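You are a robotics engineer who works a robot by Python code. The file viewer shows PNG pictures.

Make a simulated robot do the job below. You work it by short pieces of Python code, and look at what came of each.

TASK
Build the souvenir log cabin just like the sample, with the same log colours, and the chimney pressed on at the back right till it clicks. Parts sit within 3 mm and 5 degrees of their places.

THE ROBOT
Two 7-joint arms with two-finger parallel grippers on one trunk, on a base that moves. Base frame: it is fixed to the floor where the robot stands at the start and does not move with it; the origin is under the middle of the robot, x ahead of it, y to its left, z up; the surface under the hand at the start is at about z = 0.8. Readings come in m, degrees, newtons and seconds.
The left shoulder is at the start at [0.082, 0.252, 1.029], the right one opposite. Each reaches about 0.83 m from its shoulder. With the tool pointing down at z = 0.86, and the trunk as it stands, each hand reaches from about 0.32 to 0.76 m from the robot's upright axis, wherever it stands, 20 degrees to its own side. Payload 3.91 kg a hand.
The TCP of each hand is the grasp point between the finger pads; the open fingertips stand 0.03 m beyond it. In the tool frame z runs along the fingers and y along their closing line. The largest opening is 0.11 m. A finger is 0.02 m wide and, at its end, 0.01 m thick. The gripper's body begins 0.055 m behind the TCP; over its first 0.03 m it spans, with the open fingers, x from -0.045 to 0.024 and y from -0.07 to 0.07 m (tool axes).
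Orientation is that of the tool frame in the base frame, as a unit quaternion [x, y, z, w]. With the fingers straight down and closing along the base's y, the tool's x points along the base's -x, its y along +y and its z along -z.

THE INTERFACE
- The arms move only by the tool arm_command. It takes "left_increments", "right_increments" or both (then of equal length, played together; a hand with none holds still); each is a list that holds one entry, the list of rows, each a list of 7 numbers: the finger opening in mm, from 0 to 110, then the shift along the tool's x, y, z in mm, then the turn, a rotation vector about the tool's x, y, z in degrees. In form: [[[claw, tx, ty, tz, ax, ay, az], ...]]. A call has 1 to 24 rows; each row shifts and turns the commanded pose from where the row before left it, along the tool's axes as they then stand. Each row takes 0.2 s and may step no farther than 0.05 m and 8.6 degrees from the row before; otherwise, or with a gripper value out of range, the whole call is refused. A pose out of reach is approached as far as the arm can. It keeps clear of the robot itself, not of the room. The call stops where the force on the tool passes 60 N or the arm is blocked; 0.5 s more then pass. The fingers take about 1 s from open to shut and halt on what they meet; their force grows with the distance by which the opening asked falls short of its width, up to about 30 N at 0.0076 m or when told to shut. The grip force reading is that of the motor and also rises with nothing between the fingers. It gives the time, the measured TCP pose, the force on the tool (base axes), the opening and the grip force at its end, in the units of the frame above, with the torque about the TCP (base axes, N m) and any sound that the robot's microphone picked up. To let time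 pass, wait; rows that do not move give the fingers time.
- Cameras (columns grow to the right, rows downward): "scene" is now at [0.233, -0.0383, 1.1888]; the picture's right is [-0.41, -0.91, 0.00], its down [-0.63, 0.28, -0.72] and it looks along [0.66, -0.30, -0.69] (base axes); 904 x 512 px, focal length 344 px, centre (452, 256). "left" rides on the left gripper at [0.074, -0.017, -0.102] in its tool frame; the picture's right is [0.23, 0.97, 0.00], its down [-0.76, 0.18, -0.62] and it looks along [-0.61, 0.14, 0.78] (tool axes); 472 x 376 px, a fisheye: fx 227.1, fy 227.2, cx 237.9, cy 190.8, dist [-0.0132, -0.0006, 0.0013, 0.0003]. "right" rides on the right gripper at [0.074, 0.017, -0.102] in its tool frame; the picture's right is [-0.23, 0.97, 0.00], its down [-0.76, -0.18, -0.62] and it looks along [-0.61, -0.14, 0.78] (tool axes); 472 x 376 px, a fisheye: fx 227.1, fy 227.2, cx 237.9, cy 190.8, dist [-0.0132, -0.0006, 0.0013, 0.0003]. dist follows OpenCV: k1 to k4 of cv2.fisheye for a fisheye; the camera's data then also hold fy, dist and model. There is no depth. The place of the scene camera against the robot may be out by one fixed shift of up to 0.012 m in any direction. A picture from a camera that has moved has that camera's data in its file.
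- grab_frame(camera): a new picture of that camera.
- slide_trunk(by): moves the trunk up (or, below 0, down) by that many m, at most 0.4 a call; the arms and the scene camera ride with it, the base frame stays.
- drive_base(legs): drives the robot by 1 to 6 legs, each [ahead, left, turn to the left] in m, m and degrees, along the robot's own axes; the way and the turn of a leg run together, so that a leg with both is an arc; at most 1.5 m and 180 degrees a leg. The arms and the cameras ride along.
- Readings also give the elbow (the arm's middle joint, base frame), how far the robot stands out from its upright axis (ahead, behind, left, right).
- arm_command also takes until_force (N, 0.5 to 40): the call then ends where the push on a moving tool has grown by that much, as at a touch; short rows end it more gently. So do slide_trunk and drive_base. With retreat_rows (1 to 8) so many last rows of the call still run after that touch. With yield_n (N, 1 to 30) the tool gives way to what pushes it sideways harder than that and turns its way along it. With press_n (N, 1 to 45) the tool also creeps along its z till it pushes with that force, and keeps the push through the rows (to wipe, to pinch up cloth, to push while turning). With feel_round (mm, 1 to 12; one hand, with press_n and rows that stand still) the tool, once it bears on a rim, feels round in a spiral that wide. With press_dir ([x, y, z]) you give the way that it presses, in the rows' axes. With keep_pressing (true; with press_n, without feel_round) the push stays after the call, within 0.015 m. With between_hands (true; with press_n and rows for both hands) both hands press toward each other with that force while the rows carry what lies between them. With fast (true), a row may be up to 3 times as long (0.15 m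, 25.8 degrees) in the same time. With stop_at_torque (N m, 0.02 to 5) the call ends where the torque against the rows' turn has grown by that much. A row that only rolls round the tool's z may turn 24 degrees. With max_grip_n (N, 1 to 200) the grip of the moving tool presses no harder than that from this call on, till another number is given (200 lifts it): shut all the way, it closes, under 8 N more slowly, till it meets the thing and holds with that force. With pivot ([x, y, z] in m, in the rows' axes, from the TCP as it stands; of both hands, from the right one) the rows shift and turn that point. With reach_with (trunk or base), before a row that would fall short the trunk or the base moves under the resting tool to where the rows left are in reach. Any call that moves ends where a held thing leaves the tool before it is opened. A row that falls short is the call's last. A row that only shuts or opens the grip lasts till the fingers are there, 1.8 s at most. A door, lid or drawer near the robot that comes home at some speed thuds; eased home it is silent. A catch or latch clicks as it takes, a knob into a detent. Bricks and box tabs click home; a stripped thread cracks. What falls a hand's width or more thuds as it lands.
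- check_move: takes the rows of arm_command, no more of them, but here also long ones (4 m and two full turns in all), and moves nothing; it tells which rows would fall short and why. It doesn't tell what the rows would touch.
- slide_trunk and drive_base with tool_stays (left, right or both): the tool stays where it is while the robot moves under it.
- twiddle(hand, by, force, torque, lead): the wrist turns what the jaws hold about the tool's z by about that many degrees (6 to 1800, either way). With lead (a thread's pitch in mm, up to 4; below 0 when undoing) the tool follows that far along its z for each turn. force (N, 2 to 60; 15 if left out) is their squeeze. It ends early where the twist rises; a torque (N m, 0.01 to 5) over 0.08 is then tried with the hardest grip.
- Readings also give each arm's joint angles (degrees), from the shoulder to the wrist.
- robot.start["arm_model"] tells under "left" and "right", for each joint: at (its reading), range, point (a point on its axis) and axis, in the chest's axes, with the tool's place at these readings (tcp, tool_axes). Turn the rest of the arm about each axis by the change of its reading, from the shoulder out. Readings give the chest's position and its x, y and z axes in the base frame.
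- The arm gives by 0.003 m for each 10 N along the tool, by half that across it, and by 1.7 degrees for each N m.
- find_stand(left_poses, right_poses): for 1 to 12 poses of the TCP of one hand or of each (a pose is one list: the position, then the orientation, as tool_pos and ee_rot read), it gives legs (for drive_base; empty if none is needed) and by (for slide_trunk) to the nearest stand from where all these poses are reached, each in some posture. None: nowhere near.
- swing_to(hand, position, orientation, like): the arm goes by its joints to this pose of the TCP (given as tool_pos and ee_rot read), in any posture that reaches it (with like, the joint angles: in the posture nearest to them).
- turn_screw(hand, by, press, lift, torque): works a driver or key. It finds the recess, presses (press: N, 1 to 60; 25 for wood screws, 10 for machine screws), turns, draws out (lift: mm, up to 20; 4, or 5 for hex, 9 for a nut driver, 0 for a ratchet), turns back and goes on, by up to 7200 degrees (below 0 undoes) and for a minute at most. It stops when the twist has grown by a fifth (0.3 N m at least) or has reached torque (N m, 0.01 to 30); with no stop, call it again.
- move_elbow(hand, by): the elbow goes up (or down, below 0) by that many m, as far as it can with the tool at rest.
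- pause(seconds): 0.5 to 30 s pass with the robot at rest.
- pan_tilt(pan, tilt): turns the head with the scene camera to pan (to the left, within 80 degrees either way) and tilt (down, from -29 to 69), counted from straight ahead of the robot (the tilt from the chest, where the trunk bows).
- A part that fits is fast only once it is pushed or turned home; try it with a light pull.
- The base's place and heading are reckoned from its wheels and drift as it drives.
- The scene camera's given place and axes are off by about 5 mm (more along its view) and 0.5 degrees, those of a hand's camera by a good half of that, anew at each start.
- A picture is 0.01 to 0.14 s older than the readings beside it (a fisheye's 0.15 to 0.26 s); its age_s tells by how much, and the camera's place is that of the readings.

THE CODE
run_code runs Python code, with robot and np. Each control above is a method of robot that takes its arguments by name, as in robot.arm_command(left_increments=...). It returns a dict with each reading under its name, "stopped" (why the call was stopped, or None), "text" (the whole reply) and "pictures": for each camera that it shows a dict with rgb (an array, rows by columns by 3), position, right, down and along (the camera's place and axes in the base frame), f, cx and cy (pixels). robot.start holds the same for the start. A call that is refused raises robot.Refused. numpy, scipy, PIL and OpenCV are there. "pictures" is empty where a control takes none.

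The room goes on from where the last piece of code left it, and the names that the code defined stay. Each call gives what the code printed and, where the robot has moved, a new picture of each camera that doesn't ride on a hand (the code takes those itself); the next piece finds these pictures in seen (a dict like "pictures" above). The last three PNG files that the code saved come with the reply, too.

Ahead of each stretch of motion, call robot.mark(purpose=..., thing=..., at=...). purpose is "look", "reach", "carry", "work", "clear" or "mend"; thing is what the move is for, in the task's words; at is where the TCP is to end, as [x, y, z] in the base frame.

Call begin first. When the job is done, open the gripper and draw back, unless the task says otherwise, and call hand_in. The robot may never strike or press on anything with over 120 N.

Request:
begin()

```text
The code runs in /workdir/runs/start0.
time_s: 0.0
left_tool_pos: [0.4296, -0.0441, 1.1009]
left_ee_rot: [0.0, 1.0, 0.0, 0.0]
left_ft_force: [0.3, 0.9, 0.1]
left_moment: [0.03, 0.0, 0.0]
left_gripper_width: 0.11
left_finger_force: 0.1
left_joint angles: [143.7, 0.7, -66.7, 80.9, -72.6, 115.2, -91.9]
left_elbow: [0.3898, 0.2264, 1.1531]
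right_tool_pos: [0.2909, -0.4328, 1.1273]
right_ee_rot: [0.0, 1.0, -0.001, 0.001]
right_ft_force: [0.1, 1.0, -0.4]
right_moment: [0.03, -0.02, -0.02]
right_gripper_width: 0.1099
right_finger_force: 0.1
right_joint angles: [62.4, 121.1, 7.1, 114.2, 133.1, -109.1, 25.7]
right_elbow: [0.0225, -0.5345, 1.1979]
trunk travel left (down, up): [-0.29, 0.224]
robot x, y, heading: [-0.0017, -0.0031, 0.1]
stands out: [0.484, 0.317, 0.317, 0.614]
chest position: [0.0656, -0.0005, 1.0409]
chest axes: [[0.8277, 0.0, -0.5612], [0.0, 1.0, 0.0], [0.5612, 0.0, 0.8277]]
head pan, tilt: [-24.2, 43.9]
at 0 s; pictures: scene
```

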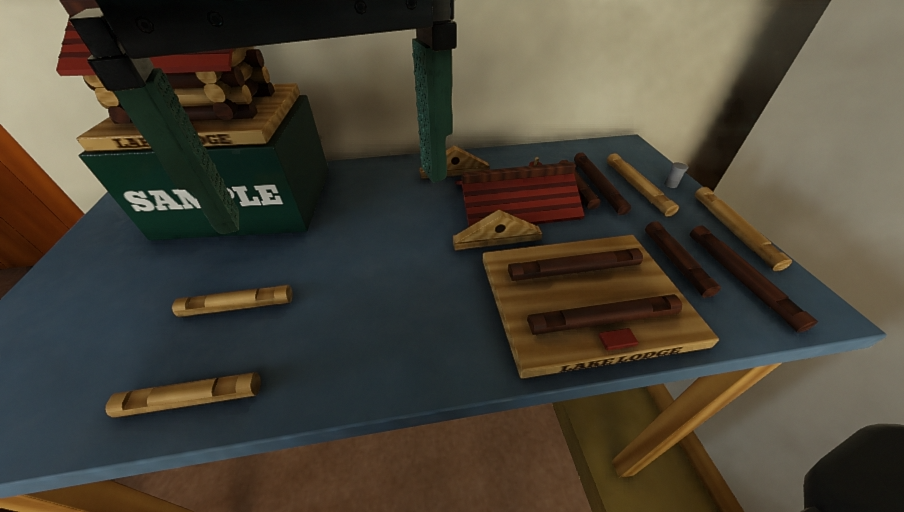

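```python
from PIL import Image
import json
print(robot.start.keys())
for k,v in robot.start.items():
    if k not in ('pictures','text'): print(k, v)
def save(p,name,scale=1):
    im=Image.fromarray(p['rgb'])
    if scale!=1: im=im.resize((im.width*scale,im.height*scale),Image.LANCZOS)
    im.save(name)
P={}
for c in ('scene','left','right'):
    r=robot.grab_frame(camera=c)
    p=r['pictures'][c]
    P[c]=p
    print(c,{k:v for k,v in p.items() if k!='rgb'})
    save(p,c+'0.png',2)
```

```text
dict_keys(['stopped', 'text', 'time_s', 'left_tool_pos', 'left_ee_rot', 'left_ft_force', 'left_moment', 'left_gripper_width', 'left_finger_force', 'left_joint angles', 'left_elbow', 'right_tool_pos', 'right_ee_rot', 'right_ft_force', 'right_moment', 'right_gripper_width', 'right_finger_force', 'right_joint angles', 'right_elbow', 'trunk travel left (down, up)', 'robot x, y, heading', 'stands out', 'chest position', 'chest axes', 'head pan, tilt', 'pictures', 'arm_model'])
stopped None
time_s 0.0
left_tool_pos [0.4296, -0.0441, 1.1009]
left_ee_rot [0.0, 1.0, 0.0, 0.0]
left_ft_force [0.3, 0.9, 0.1]
left_moment [0.03, 0.0, 0.0]
left_gripper_width 0.11
left_finger_force 0.1
left_joint angles [143.7, 0.7, -66.7, 80.9, -72.6, 115.2, -91.9]
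left_elbow [0.3898, 0.2264, 1.1531]
right_tool_pos [0.2909, -0.4328, 1.1273]
right_ee_rot [0.0, 1.0, -0.001, 0.001]
right_ft_force [0.1, 1.0, -0.4]
right_moment [0.03, -0.02, -0.02]
right_gripper_width 0.1099
right_finger_force 0.1
right_joint angles [62.4, 121.1, 7.1, 114.2, 133.1, -109.1, 25.7]
right_elbow [0.0225, -0.5345, 1.1979]
trunk travel left (down, up) [-0.29, 0.224]
robot x, y, heading [-0.0017, -0.0031, 0.1]
stands out [0.484, 0.317, 0.317, 0.614]
chest position [0.0656, -0.0005, 1.0409]
chest axes [[0.8277, 0.0, -0.5612], [0.0, 1.0, 0.0], [0.5612, 0.0, 0.8277]]
head pan, tilt [-24.2, 43.9]
arm_model {'left': {'at': [143.7, 0.75, -66.69, 80.88, -72.59, 115.16, -91.89], 'range': [[-66.0, 170.0], [-23.0, 147.0], [-147.0, 147.0], [2.0, 144.0], [-164.0, 164.0], [-115.0, 115.0], [-172.0, 172.0]], 'point': [[0.02, 0.182, 0.0], [0.02, 0.252, 0.0], [0.0791, 0.2533, 0.0805], [0.2077, 0.2288, 0.2755], [0.2057, 0.1446, 0.3344], [0.1609, -0.0443, 0.4115], [0.1918, -0.0443, 0.3659]], 'axis': [[0.0, -1.0, 0.0], [-0.8059, 0.0, 0.5921], [-0.592, -0.0131, -0.8058], [0.7431, -0.3957, -0.5396], [0.214, 0.9046, -0.3687], [0.8273, 0.0328, 0.5608], [-0.5611, 0.0001, 0.8277]], 'slides': [False, False, False, False, False, False, False], 'tcp': [0.2676, -0.0443, 0.2542], 'tool_axes': [[-0.8277, 0.0001, -0.5611], [0.0001, 1.0, 0.0], [0.5611, -0.0001, -0.8277]]}, 'right': {'at': [62.37, 121.07, 7.1, 114.19, 133.07, -109.08, 25.65], 'range': [[-66.0, 170.0], [-23.0, 147.0], [-147.0, 147.0], [2.0, 144.0], [-164.0, 164.0], [-115.0, 115.0], [-172.0, 172.0]], 'point': [[0.02, -0.182, 0.0], [0.02, -0.252, 0.0], [-0.0257, -0.3375, 0.0239], [-0.1212, -0.5351, 0.1075], [-0.0779, -0.5176, 0.1991], [0.031, -0.4321, 0.3555], [0.0619, -0.4321, 0.3099]], 'axis': [[0.0, -1.0, 0.0], [-0.4637, 0.0, -0.886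], [-0.4573, -0.8565, 0.2393], [-0.8103, 0.5122, 0.2847], [0.5216, 0.4091, 0.7487], [0.3583, -0.9014, 0.243], [0.5613, 0.0, -0.8276]], 'slides': [False, False, False, False, False, False, False], 'tcp': [0.1377, -0.4321, 0.1982], 'tool_axes': [[-0.8276, 0.0, -0.5613], [0.0, 1.0, 0.0], [0.5613, 0.0, -0.8276]]}}
scene {'position': array([ 0.233 , -0.0383,  1.1888]), 'right': array([-0.4095, -0.9123,  0.    ]), 'down': array([-0.6321,  0.2837, -0.7211]), 'along': array([ 0.6579, -0.2953, -0.6928]), 'f': 343.9, 'cx': 452.0, 'cy': 256.0, 'age_s': 0.039}
left {'position': array([ 0.3572, -0.0619,  1.2033]), 'right': array([-0.2272,  0.9739, -0.0022]), 'down': array([0.7616, 0.1791, 0.6228]), 'along': array([ 0.607 ,  0.1399, -0.7823]), 'f': 227.1, 'cx': 237.9, 'cy': 190.8, 'fy': 227.2, 'dist': array([-0.0132, -0.0006,  0.0013,  0.0003]), 'model': 'fisheye', 'age_s': 0.229}
right {'position': array([ 0.2158, -0.4143,  1.2302]), 'right': array([0.2288, 0.9734, 0.0014]), 'down': array([ 0.7606, -0.1797,  0.6238]), 'along': array([ 0.6075, -0.1417, -0.7816]), 'f': 227.1, 'cx': 237.9, 'cy': 190.8, 'fy': 227.2, 'dist': array([-0.0132, -0.0006,  0.0013,  0.0003]), 'model': 'fisheye', 'age_s': 0.181}
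at 0 s; pictures: scene0.png, left0.png, right0.png
```

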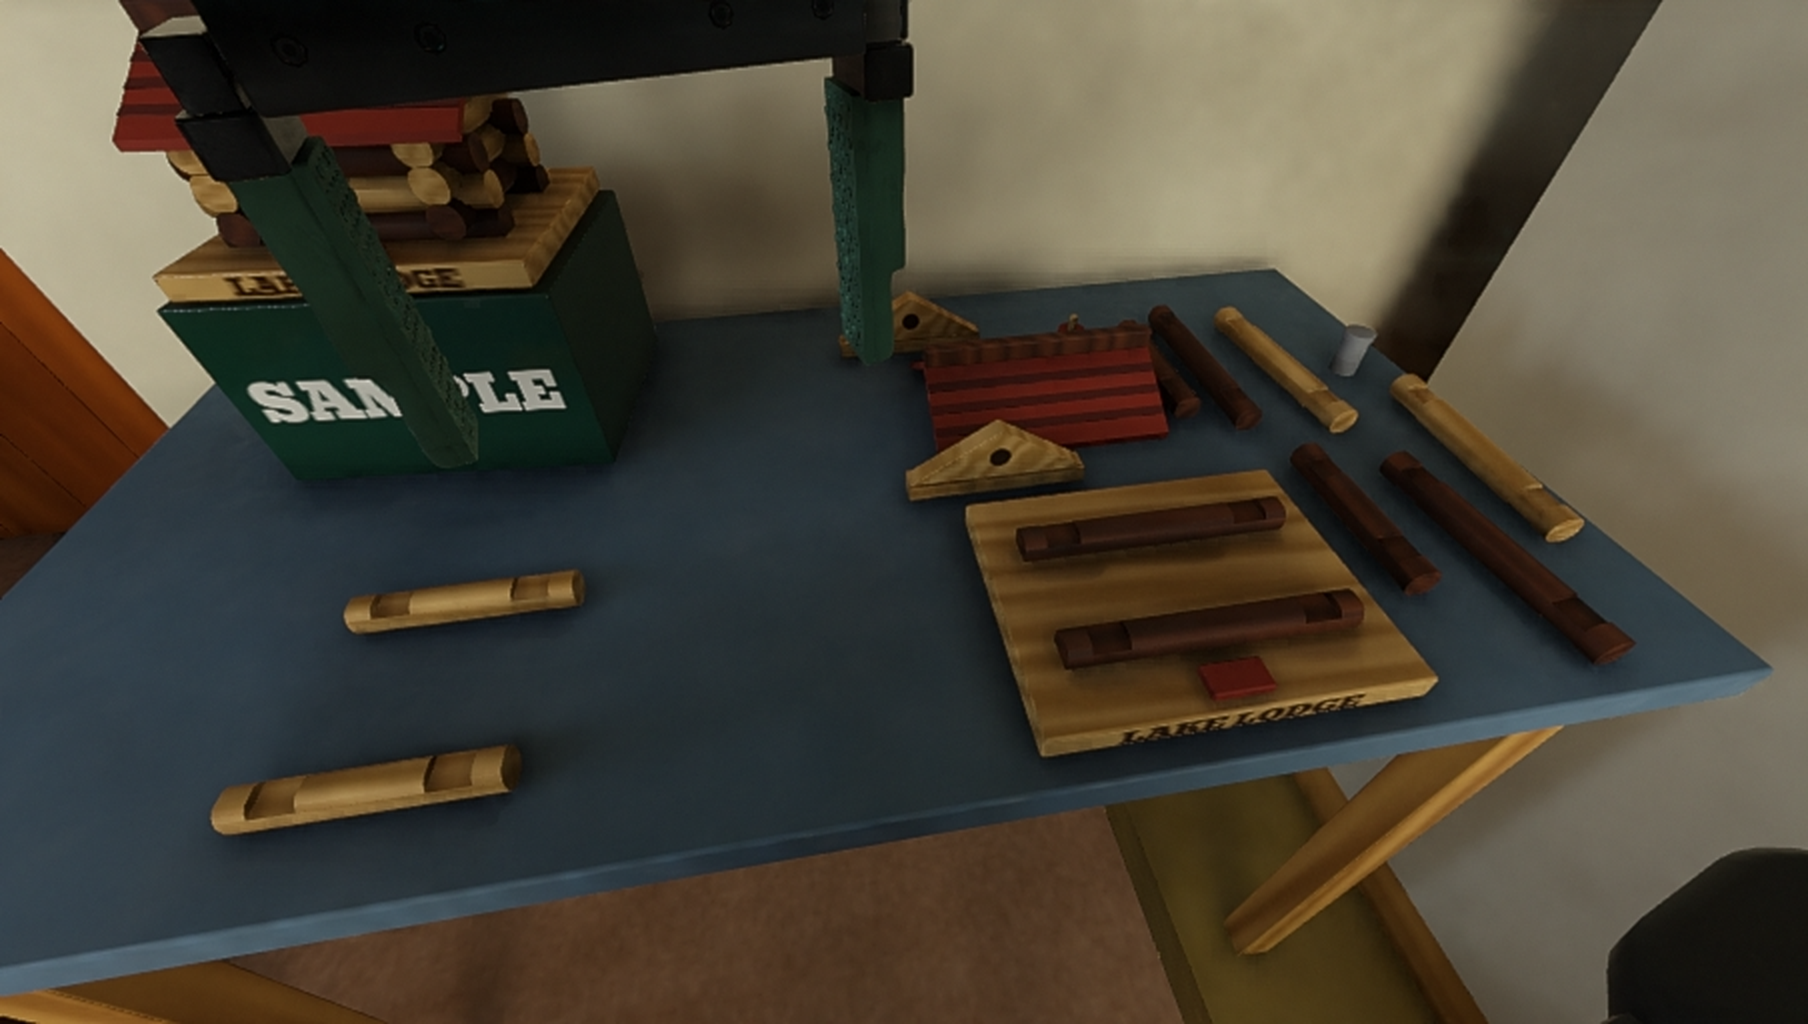

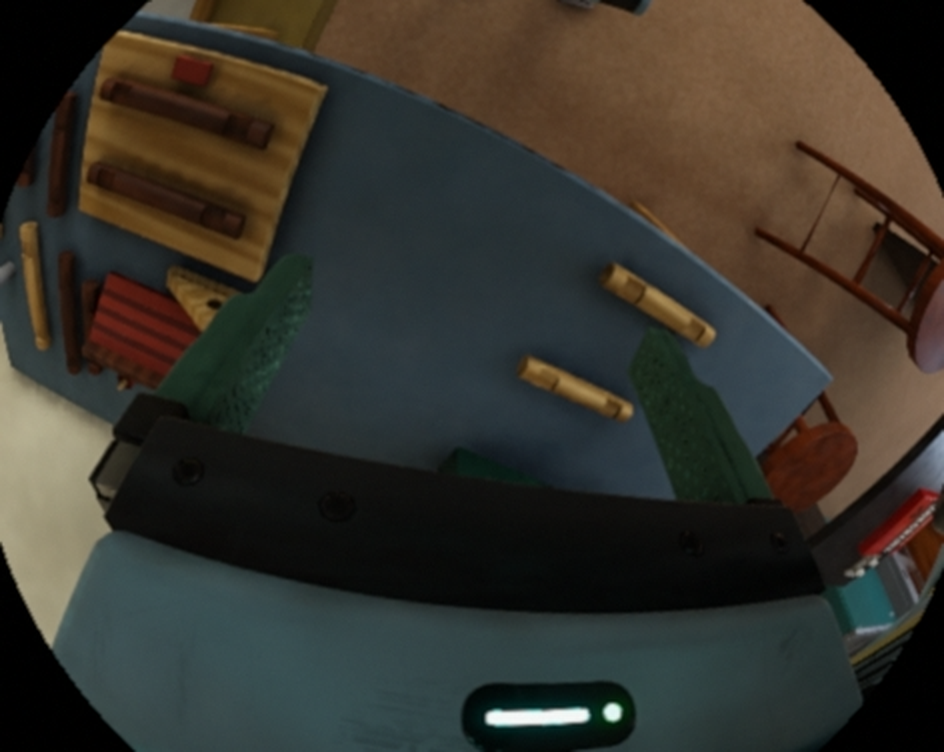

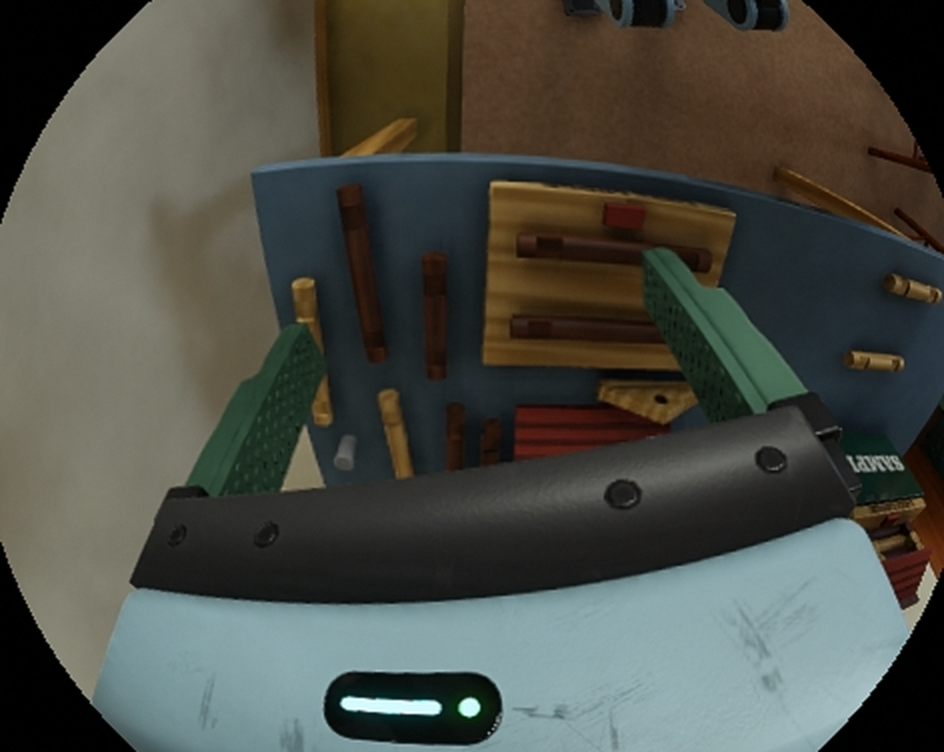

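```python
import cv2
from scipy.spatial.transform import Rotation as R
def ray(p,u,v):
    if p.get('model')=='fisheye':
        K=np.array([[p['f'],0,p['cx']],[0,p['fy'],p['cy']],[0,0,1.]])
        xd=(u-p['cx'])/p['f']; yd=(v-p['cy'])/p['fy']
        rd=np.hypot(xd,yd); th=rd; k=p['dist']
        for _ in range(10):
            th=rd/(1+k[0]*th**2+k[1]*th**4+k[2]*th**6+k[3]*th**8)
        s=np.sin(th)/max(rd,1e-9)
        d=np.array([xd*s,yd*s,np.cos(th)])
    else:
        d=np.array([(u-p['cx'])/p['f'],(v-p['cy'])/p['f'],1.])
    w=d[0]*np.array(p['right'])+d[1]*np.array(p['down'])+d[2]*np.array(p['along'])
    return w/np.linalg.norm(w)
def onz(p,u,v,z):
    d=ray(p,u,v); o=np.array(p['position'])
    return o+d*(z-o[2])/d[2]
def proj(p,X):
    X=np.atleast_2d(X)-np.array(p['position'])
    x=X@np.array(p['right']); y=X@np.array(p['down']); z=X@np.array(p['along'])
    if p.get('model')=='fisheye':
        r=np.hypot(x,y); th=np.arctan2(r,z); k=p['dist']
        rd=th*(1+k[0]*th**2+k[1]*th**4+k[2]*th**6+k[3]*th**8)
        s=rd/np.maximum(r,1e-9)
        return np.stack([p['cx']+p['f']*x*s,p['cy']+p['fy']*y*s],1)
    return np.stack([p['cx']+p['f']*x/z,p['cy']+p['f']*y/z],1)
def tri(obs):
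    A=np.zeros((3,3));b=np.zeros(3)
    for p,u,v in obs:
        d=ray(p,u,v);M=np.eye(3)-np.outer(d,d);A+=M;b+=M@np.array(p['position'])
    X=np.linalg.solve(A,b)
    return X,[float(np.linalg.norm(proj(p,X)[0]-[u,v])) for p,u,v in obs]
def crop(p,box,name,scale=4,grid=None,gamma=0.7):
    x0,y0,x1,y1=box
    im=p['rgb'][y0:y1,x0:x1]
    im=(255*(im/255.)**gamma).astype(np.uint8)
    im=cv2.resize(im,None,fx=scale,fy=scale,interpolation=cv2.INTER_CUBIC)
    if grid:
        for x in range((x0//grid+1)*grid,x1,grid):
            X=int((x-x0+0.5)*scale); cv2.line(im,(X,0),(X,8),(255,255,0),1); cv2.putText(im,str(x),(X-12,20),0,0.4,(255,255,0),1)
        for y in range((y0//grid+1)*grid,y1,grid):
            Y=int((y-y0+0.5)*scale); cv2.line(im,(0,Y),(8,Y),(255,255,0),1); cv2.putText(im,str(y),(10,Y+4),0,0.4,(255,255,0),1)
    Image.fromarray(im).save(name)
def ortho(p,z,xr,yr,res=0.0005,gamma=0.7):
    # rows: x decreasing; cols: y decreasing
    xs=np.arange(xr[1],xr[0],-res); ys=np.arange(yr[1],yr[0],-res)
    Y,X=np.meshgrid(ys,xs)
    uv=proj(p,np.stack([X.ravel(),Y.ravel(),np.full(X.size,z)],1)).astype(np.float32)
    im=cv2.remap(p['rgb'],uv[:,0].reshape(X.shape),uv[:,1].reshape(X.shape),cv2.INTER_CUBIC)
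    return (255*(im/255.)**gamma).astype(np.uint8)
np.set_printoptions(precision=4,suppress=True)
s=P['scene']; l=P['left']; r_=P['right']
# plate top corners
print(tri([(s,1436/2,680/2),(r_,491/2,183/2)]))
print(tri([(s,1043/2,740/2),(r_,737/2,212/2),(l,327/2,87/2)]))
print(tri([(s,1267/2,471/2),(r_,484/2,362/2),(l,80/2,210/2)]))
print(tri([(s,967/2,507/2),(l,259/2,279/2)]))
print('table corner',tri([(s,1771/2,670/2),(r_,252/2,172/2)]))
im=ortho(s,0.81,(0.1,0.9),(-0.8,0.5),0.001)
Image.fromarray(im).save('o.png')
crop(s,(400,110,850,400),'c.png',4,20)
crop(s,(40,0,340,160),'c2.png',5,20)
```

```text
(array([ 0.3111, -0.4226,  0.8306]), [1.0826196661278527, 0.599740323779856])
(array([ 0.3783, -0.1828,  0.827 ]), [5.623769284976212, 0.8698830029700786, 3.539625983534246])
(array([ 0.5056, -0.4743,  0.8279]), [5.411607461792621, 1.1205543740332315, 3.387896315669116])
(array([ 0.5883, -0.2492,  0.7982]), [3.163644358846458, 2.3239227321792058])
table corner (array([ 0.2335, -0.6421,  0.8135]), [2.2254364852610284, 0.9474746749234015])
at 0 s; pictures: o.png, c.png, c2.png
```

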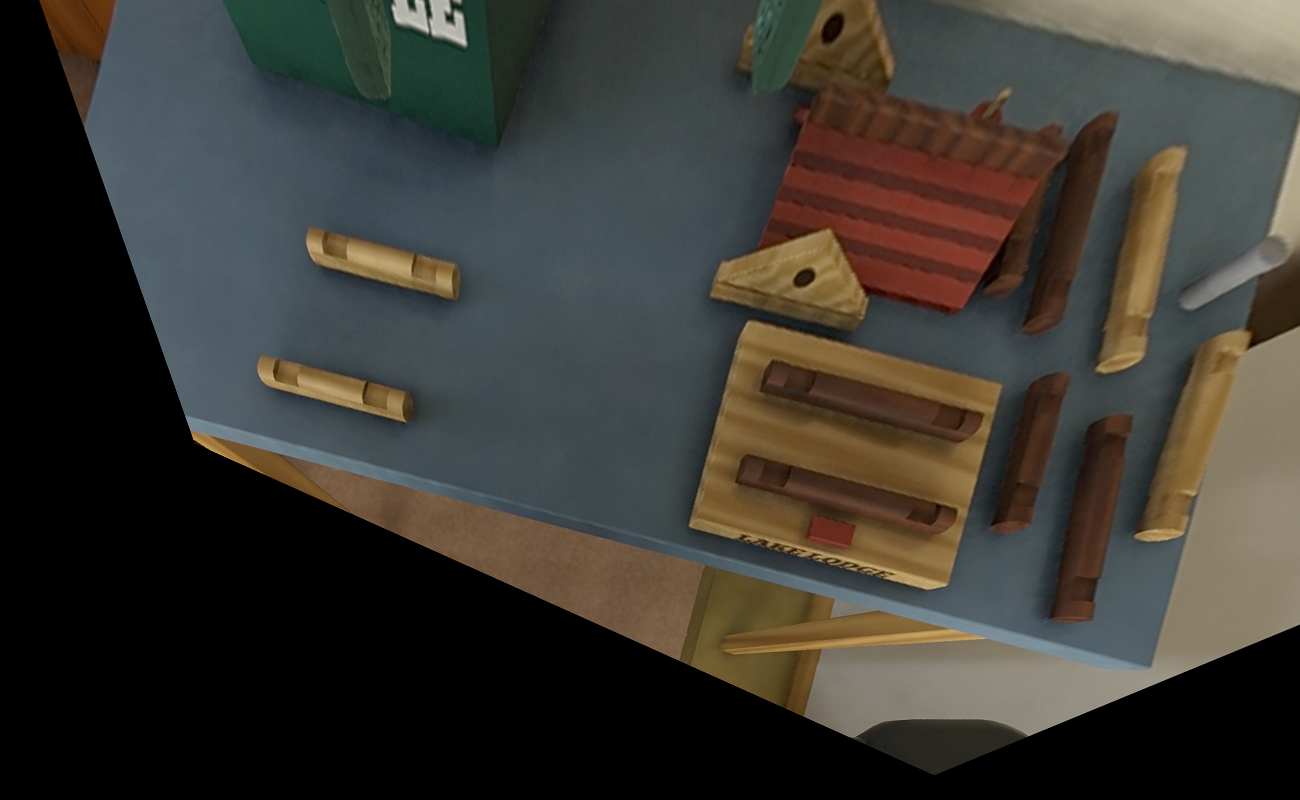

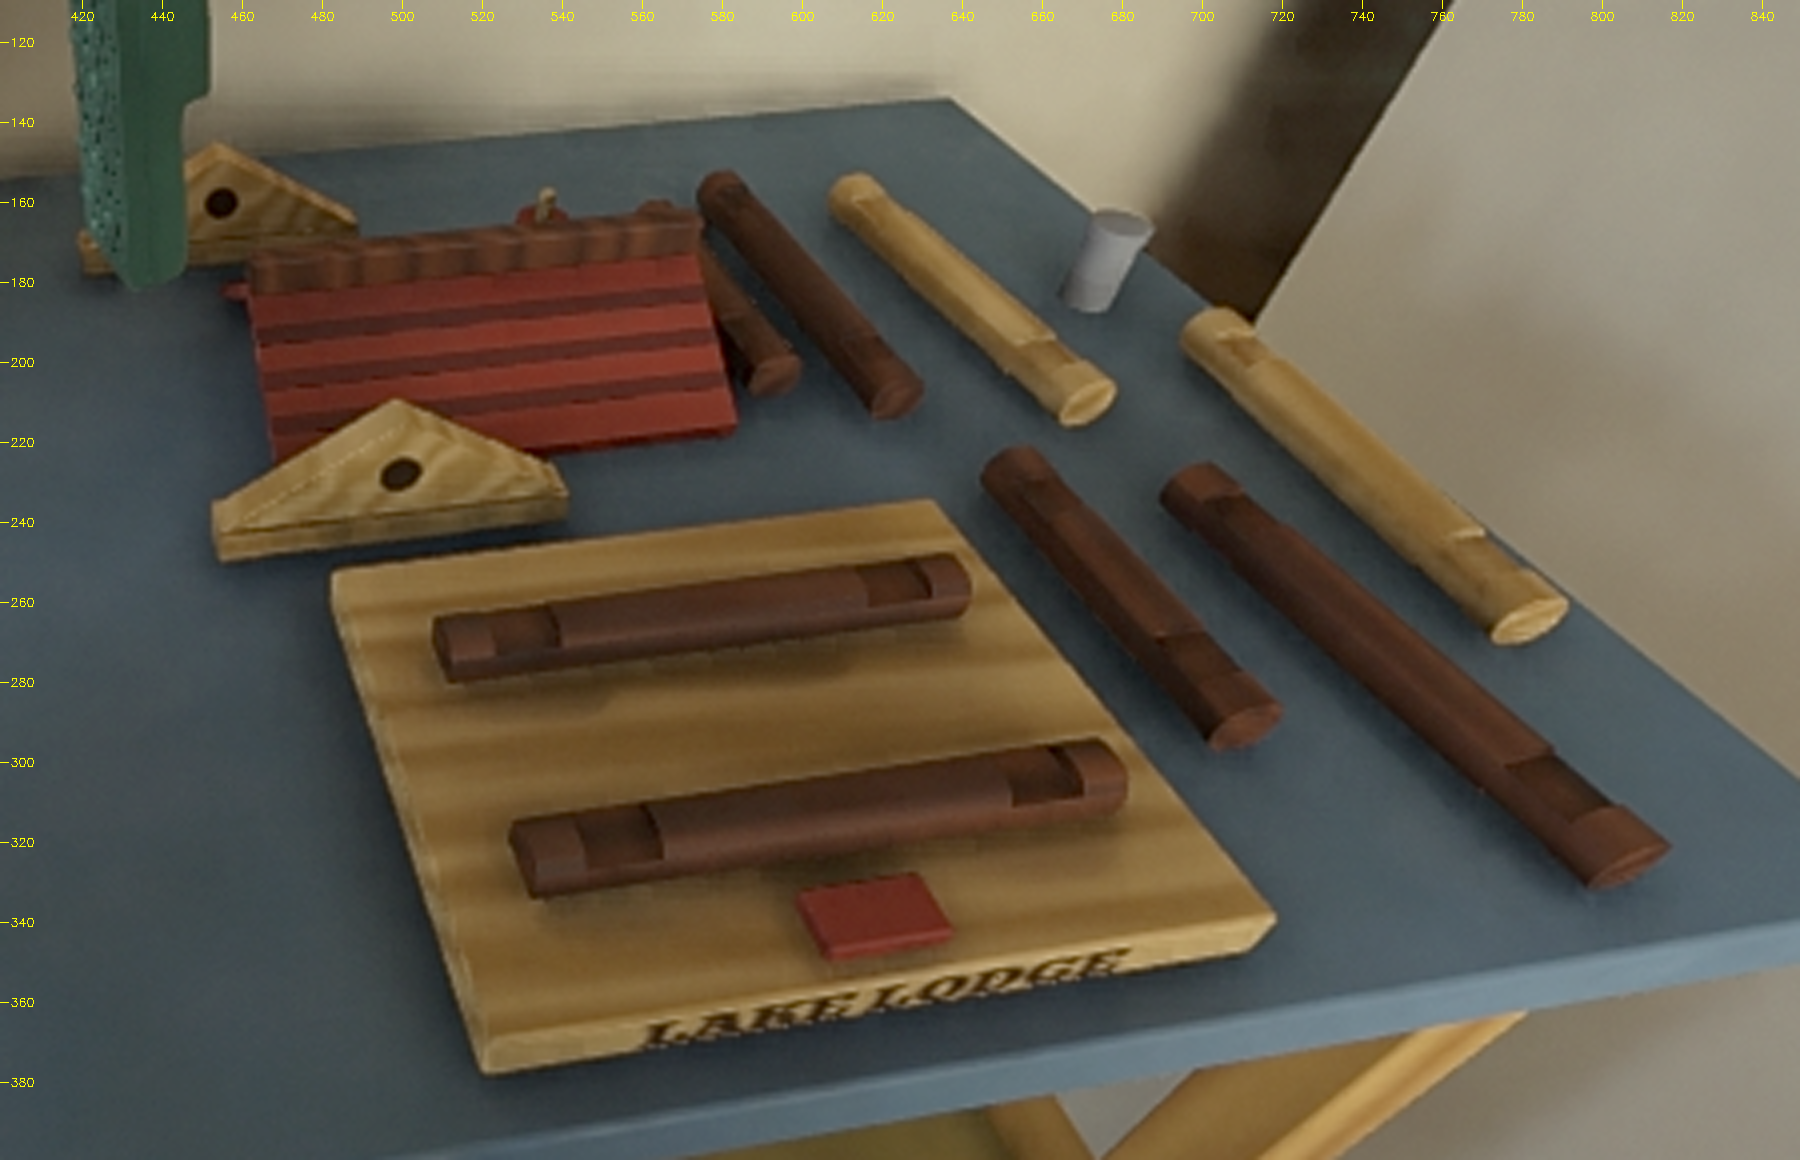

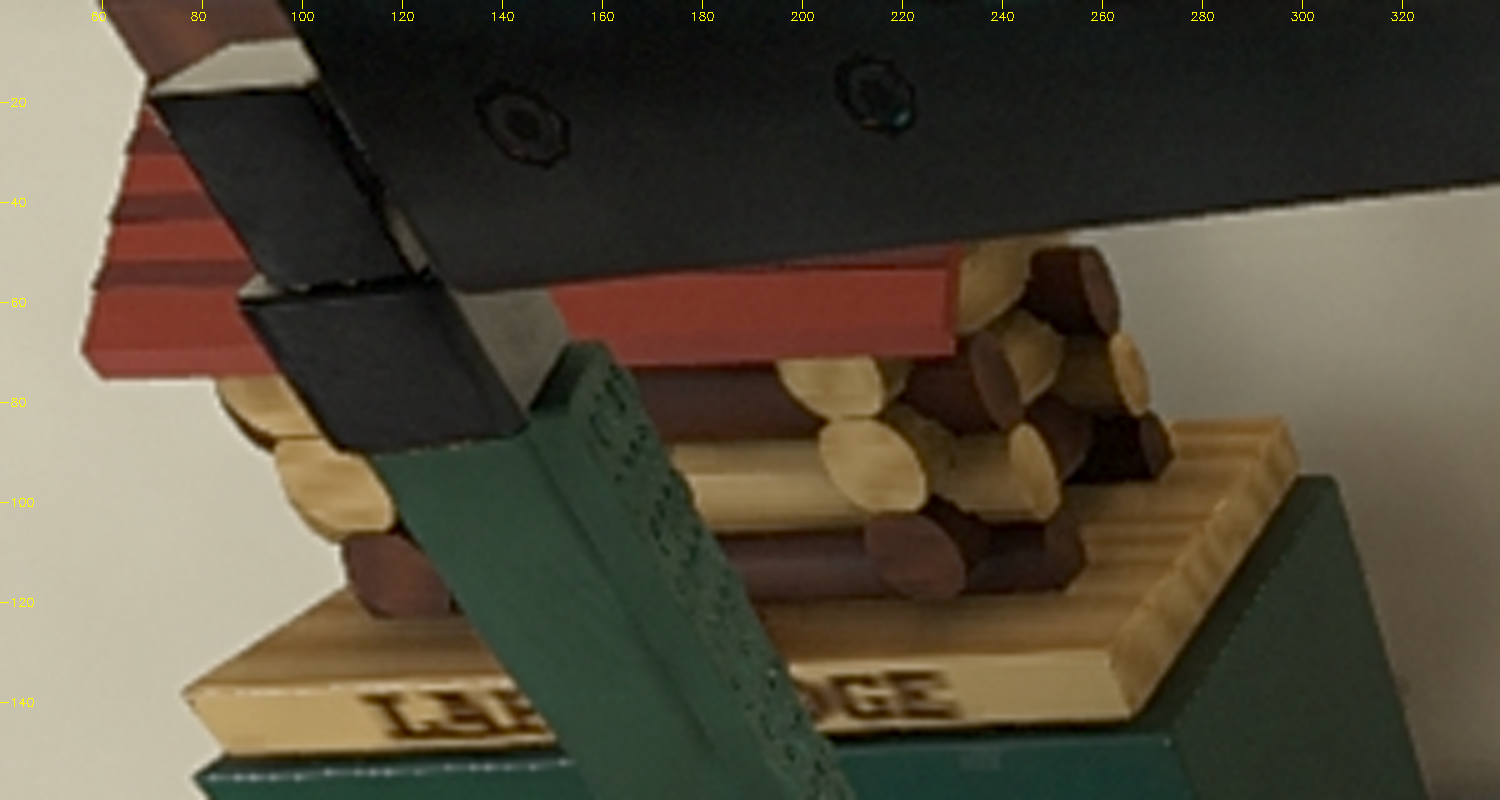

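```python
a=onz(s,1771/2,670/2,0.81); b=onz(s,0,968/2,0.81); c=onz(s,1275/2,270/2,0.81)
print(a,b,c, np.degrees(np.arctan2(*(b-a)[[1,0]]))-90, np.degrees(np.arctan2(*(c-a)[[1,0]])))
th=np.radians(-14.5); U=np.array([np.cos(th),np.sin(th),0]); V=np.array([-np.sin(th),np.cos(th),0])
def uv(X): return np.array([X@U,X@V,X[2]])
items={'ls1':(184,395),'ls2':(232,301),'ds1':(682,259),'dl1':(752,277),'ll1':(742,227),'ll2':(642,184),'dl2':(602,182),'ds2':(578,182),'chim':(672,183),'g1':(497,243),'g2':(454,172)}
for k,(u,v) in items.items(): print(k,onz(s,u,v,0.822),uv(onz(s,u,v,0.822)))
print('sills',uv(onz(s,605,313,0.84)),uv(onz(s,575,263,0.84)))
print('leg foot',uv(onz(s,625,474,0)),'baseboard',uv(onz(s,717,510,0)),uv(onz(s,650,390,0)), 'corner',uv(a),uv(c))
def Rdown(yaw): return R.from_euler('z',yaw,degrees=True)*R.from_quat([0,1,0,0])
def pose(X,yaw): return list(map(float,X))+list(map(float,Rdown(yaw).as_quat()))
def W(u,v,z): return U*u+V*v+np.array([0,0,z])
for yaw in (75.5,-104.5):
    print(robot.find_stand(right_poses=[pose(W(0.875,-0.10,0.86),yaw)]))
print(robot.find_stand(right_poses=[pose(W(0.75,-0.51,0.86),-14.5)]))
print(robot.find_stand(right_poses=[pose(W(0.75,-0.51,0.86),-14.5),pose(W(0.875,-0.10,0.86),75.5),pose(W(0.46,-0.2,0.88),75.5)],left_poses=[pose(W(0.51,-0.28,0.9),-14.5),pose(W(0.45,0.28,0.84),-104.5)]))
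```

```text
[ 0.2315 -0.6473  0.81  ] [0.4844 0.3149 0.81  ] [ 0.8019 -0.8037  0.81  ] -14.727638086770327 -15.333773612678026
ls1 [0.5019 0.1593 0.822 ] [0.446  0.2799 0.822 ]
ls2 [0.6231 0.1133 0.822 ] [0.5749 0.2657 0.822 ]
ds1 [ 0.4316 -0.5121  0.822 ] [ 0.5461 -0.3877  0.822 ]
dl1 [ 0.3635 -0.5729  0.822 ] [ 0.4953 -0.4636  0.822 ]
ll1 [ 0.4454 -0.6701  0.822 ] [ 0.5989 -0.5372  0.822 ]
ll2 [ 0.6148 -0.6196  0.822 ] [ 0.7504 -0.446   0.822 ]
dl2 [ 0.6528 -0.5529  0.822 ] [ 0.7704 -0.3718  0.822 ]
ds2 [ 0.6723 -0.5095  0.822 ] [ 0.7784 -0.3249  0.822 ]
chim [ 0.5933 -0.6765  0.822 ] [ 0.7438 -0.5064  0.822 ]
g1 [ 0.5792 -0.2728  0.822 ] [ 0.6291 -0.119   0.822 ]
g2 [ 0.808  -0.3009  0.822 ] [ 0.8576 -0.089   0.822 ]
sills [ 0.4597 -0.2108  0.84  ] [ 0.5492 -0.2111  0.84  ]
leg foot [ 0.4351 -0.5404  0.    ] baseboard [ 0.3098 -0.7498  0.    ] [ 0.66   -0.7642  0.    ] corner [ 0.3862 -0.5687  0.81  ] [ 0.9776 -0.5773  0.81  ]
{'stopped': None, 'text': 'legs: [[0.225, -0.075, 0.0]]\nby: 0.0', 'legs': [[0.225, -0.075, 0.0]], 'by': 0.0, 'pictures': {}}
{'stopped': None, 'text': 'legs: [[0.225, -0.075, 0.0]]\nby: 0.0', 'legs': [[0.225, -0.075, 0.0]], 'by': 0.0, 'pictures': {}}
{'stopped': None, 'text': 'legs: [[0.15, -0.075, 0.0]]\nby: 0.0', 'legs': [[0.15, -0.075, 0.0]], 'by': 0.0, 'pictures': {}}
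{'stopped': None, 'text': 'legs: None\nby: None', 'legs': None, 'by': None, 'pictures': {}}
at 0 s; pictures: scene
```

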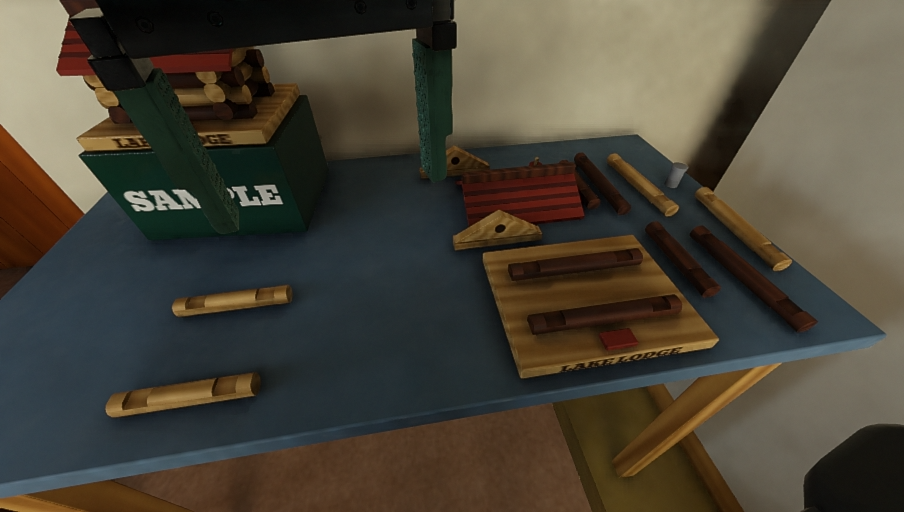

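```python
from scipy.optimize import least_squares
AM=robot.start['arm_model']
def fk(hand,q,full=False):
    m=AM[hand]; Rm=np.eye(3); t=np.zeros(3); pts=[]
    for i in range(7):
        ax=np.array(m['axis'][i]);ax=ax/np.linalg.norm(ax);p=np.array(m['point'][i])
        pts.append(Rm@p+t)
        Ri=R.from_rotvec(ax*np.radians(q[i]-m['at'][i])).as_matrix()
        t=t+Rm@(p-Ri@p); Rm=Rm@Ri
    pos=Rm@np.array(m['tcp'])+t; rot=Rm@np.array(m['tool_axes']).T
    return (pos,rot,pts) if full else (pos,rot)
CP=np.array(robot.start['chest position']); CA=np.array(robot.start['chest axes']).T
for h in ('left','right'):
    p,ro,pts=fk(h,AM[h]['at'],True); print(CP+CA@p,CA@ro,[CP+CA@x for x in pts])
def ik(hand,pos,rot,n=6,q0=None,seed=0):
    rng=np.random.default_rng(seed)
    rg=np.array(AM[hand]['range']); pc=CA.T@(pos-CP); rc=CA.T@rot.as_matrix()
    out=[]
    for i in range(n):
        x0=np.clip(q0 if (i==0 and q0 is not None) else (AM[hand]['at'] if i==0 else rng.uniform(rg[:,0],rg[:,1])),rg[:,0]+2.1,rg[:,1]-2.1)
        def f(q):
            p,ro=fk(hand,q); return np.r_[(p-pc)*1000,R.from_matrix(ro@rc.T).as_rotvec()*200]
        s_=least_squares(f,x0,bounds=(rg[:,0]+2,rg[:,1]-2),max_nfev=60)
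        out.append((np.linalg.norm(s_.fun),s_.x))
        if out[-1][0]<0.5: break
    return min(out,key=lambda x:x[0])
tests=[('right',0.858,-0.089,0.86,90),('right',0.858,-0.089,0.86,-90),('right',0.744,-0.506,0.86,0),('right',0.778,-0.325,0.84,0),('right',0.46,-0.21,0.88,90),('right',0.46,-0.21,0.88,-90),('right',0.505,-0.21,1.0,90),('right',0.505,-0.21,1.0,-90),('right',0.505,-0.135,0.88,0),
('left',0.505,-0.285,0.9,0),('left',0.446,0.28,0.84,90),('left',0.446,0.28,0.84,-90),('right',0.575,0.266,0.84,90)]
for du,dv in ((0.15,0),(0.19,-0.03)):
    print(du,dv)
    for h,u,v,z,y in tests:
        e,q=ik(h,np.array([u-du,v-dv,z]),Rdown(y),n=4); print(h,u,v,z,y,round(e,1),q.round(0))
```

```text
[ 0.4297 -0.0448  1.1011] [[-1.      0.0001 -0.0001]
 [ 0.0001  1.     -0.0001]
 [ 0.0001 -0.0001 -1.    ]] [array([0.0822, 0.1815, 1.0297]), array([0.0822, 0.2515, 1.0297]), array([0.1762, 0.2528, 1.0631]), array([0.3921, 0.2283, 1.1524]), array([0.4235, 0.1441, 1.2022]), array([ 0.4297, -0.0448,  1.2912]), array([ 0.4297, -0.0448,  1.2361])]
[ 0.2908 -0.4326  1.1277] [[-1.      0.      0.0001]
 [ 0.      1.      0.    ]
 [-0.0001  0.     -1.    ]] [array([ 0.0822, -0.1825,  1.0297]), array([ 0.0822, -0.2525,  1.0297]), array([ 0.0577, -0.338 ,  1.0751]), array([ 0.0256, -0.5356,  1.1979]), array([ 0.1129, -0.5181,  1.2494]), array([ 0.2908, -0.4326,  1.3178]), array([ 0.2908, -0.4326,  1.2627])]
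0.15 0
right 0.858 -0.089 0.86 90 3.2 [ 131.  -12. -145.   11.  -34.   86.  108.]
right 0.858 -0.089 0.86 -90 3.2 [ 121.  -13.  -19.   11. -162.   96.  -74.]
right 0.744 -0.506 0.86 0 0.0 [ 101.   51.  -42.   65.   63. -109.    4.]
right 0.778 -0.325 0.84 0 0.0 [ 106.   38.  -58.   73.   70. -105.   28.]
right 0.46 -0.21 0.88 90 22.6 [ 113.   53.  -68.  142.  101. -104.   -0.]
right 0.46 -0.21 0.88 -90 22.7 [  3. 144.  35. 142. 119. -53. 162.]
right 0.505 -0.21 1.0 90 0.3 [ 21. 144.  35. 131. 139. -65. -36.]
right 0.505 -0.21 1.0 -90 0.4 [130.  50. -62. 131. -64. 111.  -3.]
right 0.505 -0.135 0.88 0 0.0 [-27. 143.  68. 135. 105. -72.  92.]
left 0.505 -0.285 0.9 0 59.0 [136. -21. -90.  78. 100. -77.  99.]
left 0.446 0.28 0.84 90 36.6 [ 168.   66. -139.  142.  -79.   74.  -24.]
left 0.446 0.28 0.84 -90 36.6 [ 168.   66. -139.  142.  -79.   74.  156.]
right 0.575 0.266 0.84 90 47.3 [124. -21. -90.  68.  89. -81.  -1.]
0.19 -0.03
right 0.858 -0.089 0.86 90 0.0 [123.   2. -83.  43.  84. -94. -49.]
right 0.858 -0.089 0.86 -90 0.0 [ 108.   -8.  -33.   43. -148.  111.  -60.]
right 0.744 -0.506 0.86 0 0.0 [113.  63. -70.  82.  83. -99.  17.]
right 0.778 -0.325 0.84 0 0.0 [  99.   39.  -49.   86.   67. -111.   36.]
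right 0.46 -0.21 0.88 90 44.8 [ 113.   42.  -69.  142.  105. -106.   12.]
right 0.46 -0.21 0.88 -90 44.9 [124.  44. -80. 142. -73.  98.   9.]
right 0.505 -0.21 1.0 90 0.0 [-17. 131.  86. 137. 125. -89.  -4.]
right 0.505 -0.21 1.0 -90 0.0 [127.  42. -55. 137. -60. 112.  11.]
right 0.505 -0.135 0.88 0 0.0 [127.  33. -84. 140.  98. -93. 107.]
left 0.505 -0.285 0.9 0 40.3 [138. -21. -90.  84. 103. -79. 105.]
left 0.446 0.28 0.84 90 60.1 [ 168.   82. -137.  142.  -78.   86.  -33.]
left 0.446 0.28 0.84 -90 60.1 [ 168.   82. -137.  142.  -78.   86.  147.]
right 0.575 0.266 0.84 90 67.4 [123. -21. -90.  74.  88. -77.   5.]
at 0 s; pictures: none, as the robot has not moved
```

```python
from scipy.spatial.transform import Slerp
ST=dict(robot.start)
LOG=[]
def upd(r,show=None):
    for k,v in r.items():
        if k not in('pictures',): ST[k]=v
    LOG.append({k:v for k,v in r.items() if k!='pictures'})
    if r.get('stopped'): print('STOPPED:',r['stopped'])
    extra={k:v for k,v in r.items() if k not in robot.start}
    if extra: print('extra:',extra)
    if show:
        h=show
        print(h,'t',r.get('time_s'),'pos',r[h+'_tool_pos'],'rpy',(R.from_quat(r[h+'_ee_rot'])*R.from_quat([0,1,0,0]).inv()).as_euler('xyz',degrees=True).round(2),'F',r[h+'_ft_force'],'M',r[h+'_moment'],'w',r[h+'_gripper_width'],'gf',r[h+'_finger_force'],'\n   q',r[h+'_joint angles'],'elbow',r[h+'_elbow'])
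    return r
def cur(h): return np.array(ST[h+'_tool_pos']),R.from_quat(ST[h+'_ee_rot'])
def rows_from(p0,r0,poses):
    rows=[]
    for p,r,c in poses:
        t=r0.inv().apply(p-p0)*1000; a=np.degrees((r0.inv()*r).as_rotvec())
        rows.append([float(c)]+[float(x) for x in t]+[float(x) for x in a]); p0,r0=p,r
    return rows
CLAW={'left':110,'right':110}
def plan(h,wps,step=0.04,astep=7.5,blend=0.04,start=None,ease=True):
    # wps: list of (pos,rot,claw); corners are rounded; returns poses
    p0,r0=cur(h) if start is None else start
    pts=[p0]+[np.array(w[0],float) for w in wps]; rots=[r0]+[w[1] for w in wps]; cl=[CLAW[h]]+[w[2] for w in wps]
    seg=[max(np.linalg.norm(pts[i+1]-pts[i])/step,np.degrees((rots[i].inv()*rots[i+1]).magnitude())/astep,1e-3) for i in range(len(wps))]
    T=np.r_[0,np.cumsum(seg)]; sl=Slerp(T,R.concatenate(rots)); pts=np.array(pts)
    def lin(t): return np.array([np.interp(t,T,pts[:,k]) for k in range(3)])
    def pos(t):
        for i in range(1,len(T)-1):
            L0=np.linalg.norm(pts[i]-pts[i-1]);L1=np.linalg.norm(pts[i+1]-pts[i])
            if min(L0,L1)<1e-5: continue
            b=min(blend,L0*0.5,L1*0.5); ta=T[i]-b/L0*seg[i-1]; tb=T[i]+b/L1*seg[i]
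            if ta<t<tb:
                s_=(t-ta)/(tb-ta); return (1-s_)**2*lin(ta)+2*s_*(1-s_)*pts[i]+s_**2*lin(tb)
        return lin(t)
    tot=T[-1]
    if ease and tot>1.2:
        n=int(np.ceil(tot+1)); w=np.ones(n); w[0]=w[-1]=0.5
    else:
        n=max(1,int(np.ceil(tot))); w=np.ones(n)
    ts=np.minimum(np.cumsum(w)/w.sum()*tot,tot)
    return [(pos(t),sl(t),np.interp(t,T,cl)) for t in ts]
def check(h,wps,**kw):
    ps=plan(h,wps,**kw); rows=rows_from(*cur(h),ps)
    if len(rows)>24:
        idx=np.unique(np.linspace(0,len(ps)-1,24).round().astype(int)); rows=rows_from(*cur(h),[ps[i] for i in idx])
    r=robot.check_move(**{h+'_increments':[rows]}); print(len(ps),'rows:',r['text']); return r
def go(h,wps,step=0.04,astep=7.5,blend=0.04,ease=True,show=True,**kw):
    ps=plan(h,wps,step,astep,blend,ease=ease)
    while ps:
        n=len(ps) if len(ps)<=24 else (len(ps)+1)//2 if len(ps)<=48 else 24
        rows=rows_from(*cur(h),ps[:n]); CLAW[h]=ps[n-1][2]; ps=ps[n:]
        r=upd(robot.arm_command(**{h+'_increments':[rows]},**kw),h if show else None)
        if r.get('stopped'): break
    return r
wp=[(np.array([0.43,0.2,1.1]),Rdown(35),85),(np.array([0.36,0.42,1.1]),Rdown(80),60)]
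check('left',wp)
robot.mark(purpose='look',thing='sample cabin',at=[0.36,0.42,1.1])
r=go('left',wp,blend=0.1)
print(r['text'])
r=upd(robot.slide_trunk(by=0.17,tool_stays='both')); print(r['text'])
```

```text
14 rows: left hand would fall short: row 12, 13, 14 (row 12: joint 1, 6 at its end (1 is at the shoulder); short by 0.025 m and 5.0 degrees; another posture of the arm reaches the last pose; with reach_with the robot looks for a place from which the rows are in reach)
extra: {'left hand out of reach, approached as far as the arm can': 'row 12 (row 12: joint 1, 6 at its end (1 is at the shoulder); short by 0.024 m and 5.0 degrees)', "left joints allow a turn about the tool's z of": [110.0, -230.0]}
left t 2.9 pos [0.3861, 0.3444, 1.1007] rpy [-0.29  0.18 64.68] F [0.0, -0.6, 0.7] M [0.0, -0.01, 0.02] w 0.066 gf 0.1 
   q [169.6, 65.8, -95.6, 111.5, -57.6, 115.0, -63.1] elbow [0.2009, 0.543, 1.1447]
time_s: 2.9
left_tool_pos: [0.3861, 0.3444, 1.1007]
left_ee_rot: [-0.535, 0.845, -0.003, 0.0]
left_ft_force: [0.0, -0.6, 0.7]
left_moment: [0.0, -0.01, 0.02]
left_gripper_width: 0.066
left_finger_force: 0.1
left_joint angles: [169.6, 65.8, -95.6, 111.5, -57.6, 115.0, -63.1]
left_elbow: [0.2009, 0.543, 1.1447]
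left hand out of reach, approached as far as the arm can: row 12 (row 12: joint 1, 6 at its end (1 is at the shoulder); short by 0.024 m and 5.0 degrees)
right_tool_pos: [0.2912, -0.4332, 1.1271]
right_ee_rot: [0.0, 1.0, -0.001, 0.001]
right_ft_force: [0.8, 0.6, 0.6]
right_moment: [0.01, 0.01, -0.02]
right_gripper_width: 0.1099
right_finger_force: 0.0
right_joint angles: [62.4, 121.1, 7.1, 114.1, 133.1, -109.1, 25.6]
right_elbow: [0.0261, -0.5338, 1.195]
left joints allow a turn about the tool's z of: [110.0, -230.0]
trunk travel left (down, up): [-0.29, 0.224]
robot x, y, heading: [-0.0017, -0.0031, 0.1]
stands out: [0.446, 0.317, 0.613, 0.614]
chest position: [0.0659, -0.0008, 1.0406]
chest axes: [[0.8274, 0.0001, -0.5616], [0.0, 1.0, 0.0003], [0.5616, -0.0002, 0.8274]]
head pan, tilt: [-24.2, 43.9]
time_s: 5.9
left_tool_pos: [0.3852, 0.343, 1.0999]
left_ee_rot: [-0.535, 0.845, -0.003, -0.001]
left_ft_force: [-0.6, -0.1, 0.5]
left_moment: [0.03, -0.03, -0.03]
left_gripper_width: 0.066
left_finger_force: 0.0
left_joint angles: [143.0, 70.6, -113.3, 121.4, -75.9, 91.9, -66.5]
left_elbow: [0.1605, 0.5558, 1.2723]
right_tool_pos: [0.2911, -0.4327, 1.1268]
right_ee_rot: [0.0, 1.0, -0.001, 0.0]
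right_ft_force: [-0.1, 0.4, 0.2]
right_moment: [-0.01, 0.01, -0.03]
right_gripper_width: 0.1099
right_finger_force: 0.0
right_joint angles: [54.7, 104.9, -20.3, 129.7, 109.8, -94.6, 33.3]
right_elbow: [0.0241, -0.5739, 1.2785]
trunk travel left (down, up): [-0.46, 0.054]
robot x, y, heading: [-0.0017, -0.0031, 0.1]
stands out: [0.447, 0.28, 0.63, 0.652]
chest position: [0.0239, -0.0002, 1.2116]
chest axes: [[0.9461, 0.0, -0.3237], [0.0, 1.0, 0.0], [0.3237, 0.0, 0.9461]]
head pan, tilt: [-24.2, 43.8]
at 6 s; pictures: scene
```

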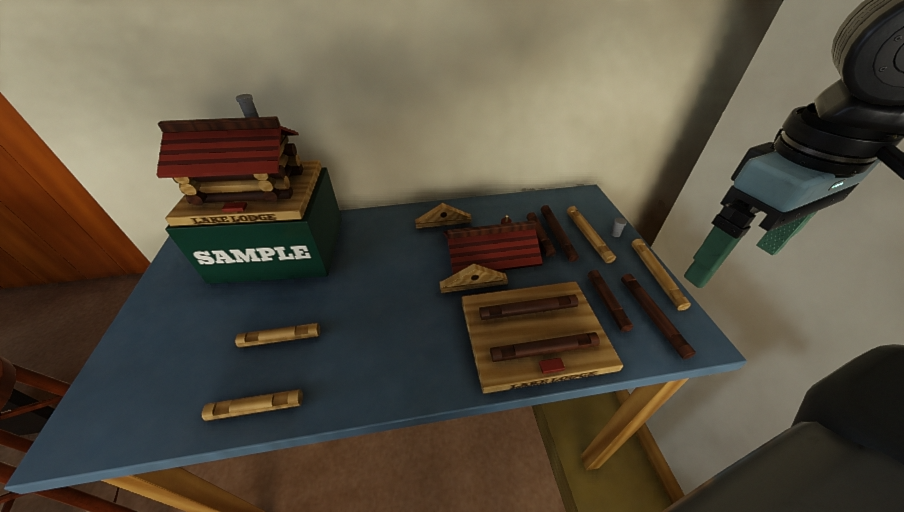

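```python
def grab(c,n=3):
    ps=[robot.grab_frame(camera=c)['pictures'][c] for _ in range(n)]
    p=dict(ps[-1]); p['rgb']=np.mean([q['rgb'] for q in ps],0).round().astype(np.uint8); p['cam']=c
    if c!='scene': p['tool']=cur(c); p['w']=ST[c+'_gripper_width']
    p['base']=list(ST['robot x, y, heading'])
    return p
s1=grab('scene',4); print({k:v for k,v in s1.items() if k!='rgb'})
a1=robot.grab_frame(camera='scene'); a2=robot.grab_frame(camera='scene'); print(np.abs(a1['pictures']['scene']['rgb'].astype(float)-a2['pictures']['scene']['rgb']).mean(), a1['text'])
crop(s1,(145,85,345,235),'c2.png',8,20)
crop(s1,(400,180,760,400),'c.png',5,20)
l1=grab('left'); save(l1,'l.png',2)
```

```text
{'position': array([ 0.1604, -0.0383,  1.3771]), 'right': array([-0.4096, -0.9123,  0.    ]), 'down': array([-0.6319,  0.2837, -0.7212]), 'along': array([ 0.658 , -0.2954, -0.6927]), 'f': 343.9, 'cx': 452.0, 'cy': 256.0, 'age_s': 0.046, 'cam': 'scene', 'base': [-0.0017, -0.0031, 0.1]}
0.7986941717367256 taken
at 6 s; pictures: c2.png, c.png, l.png
```

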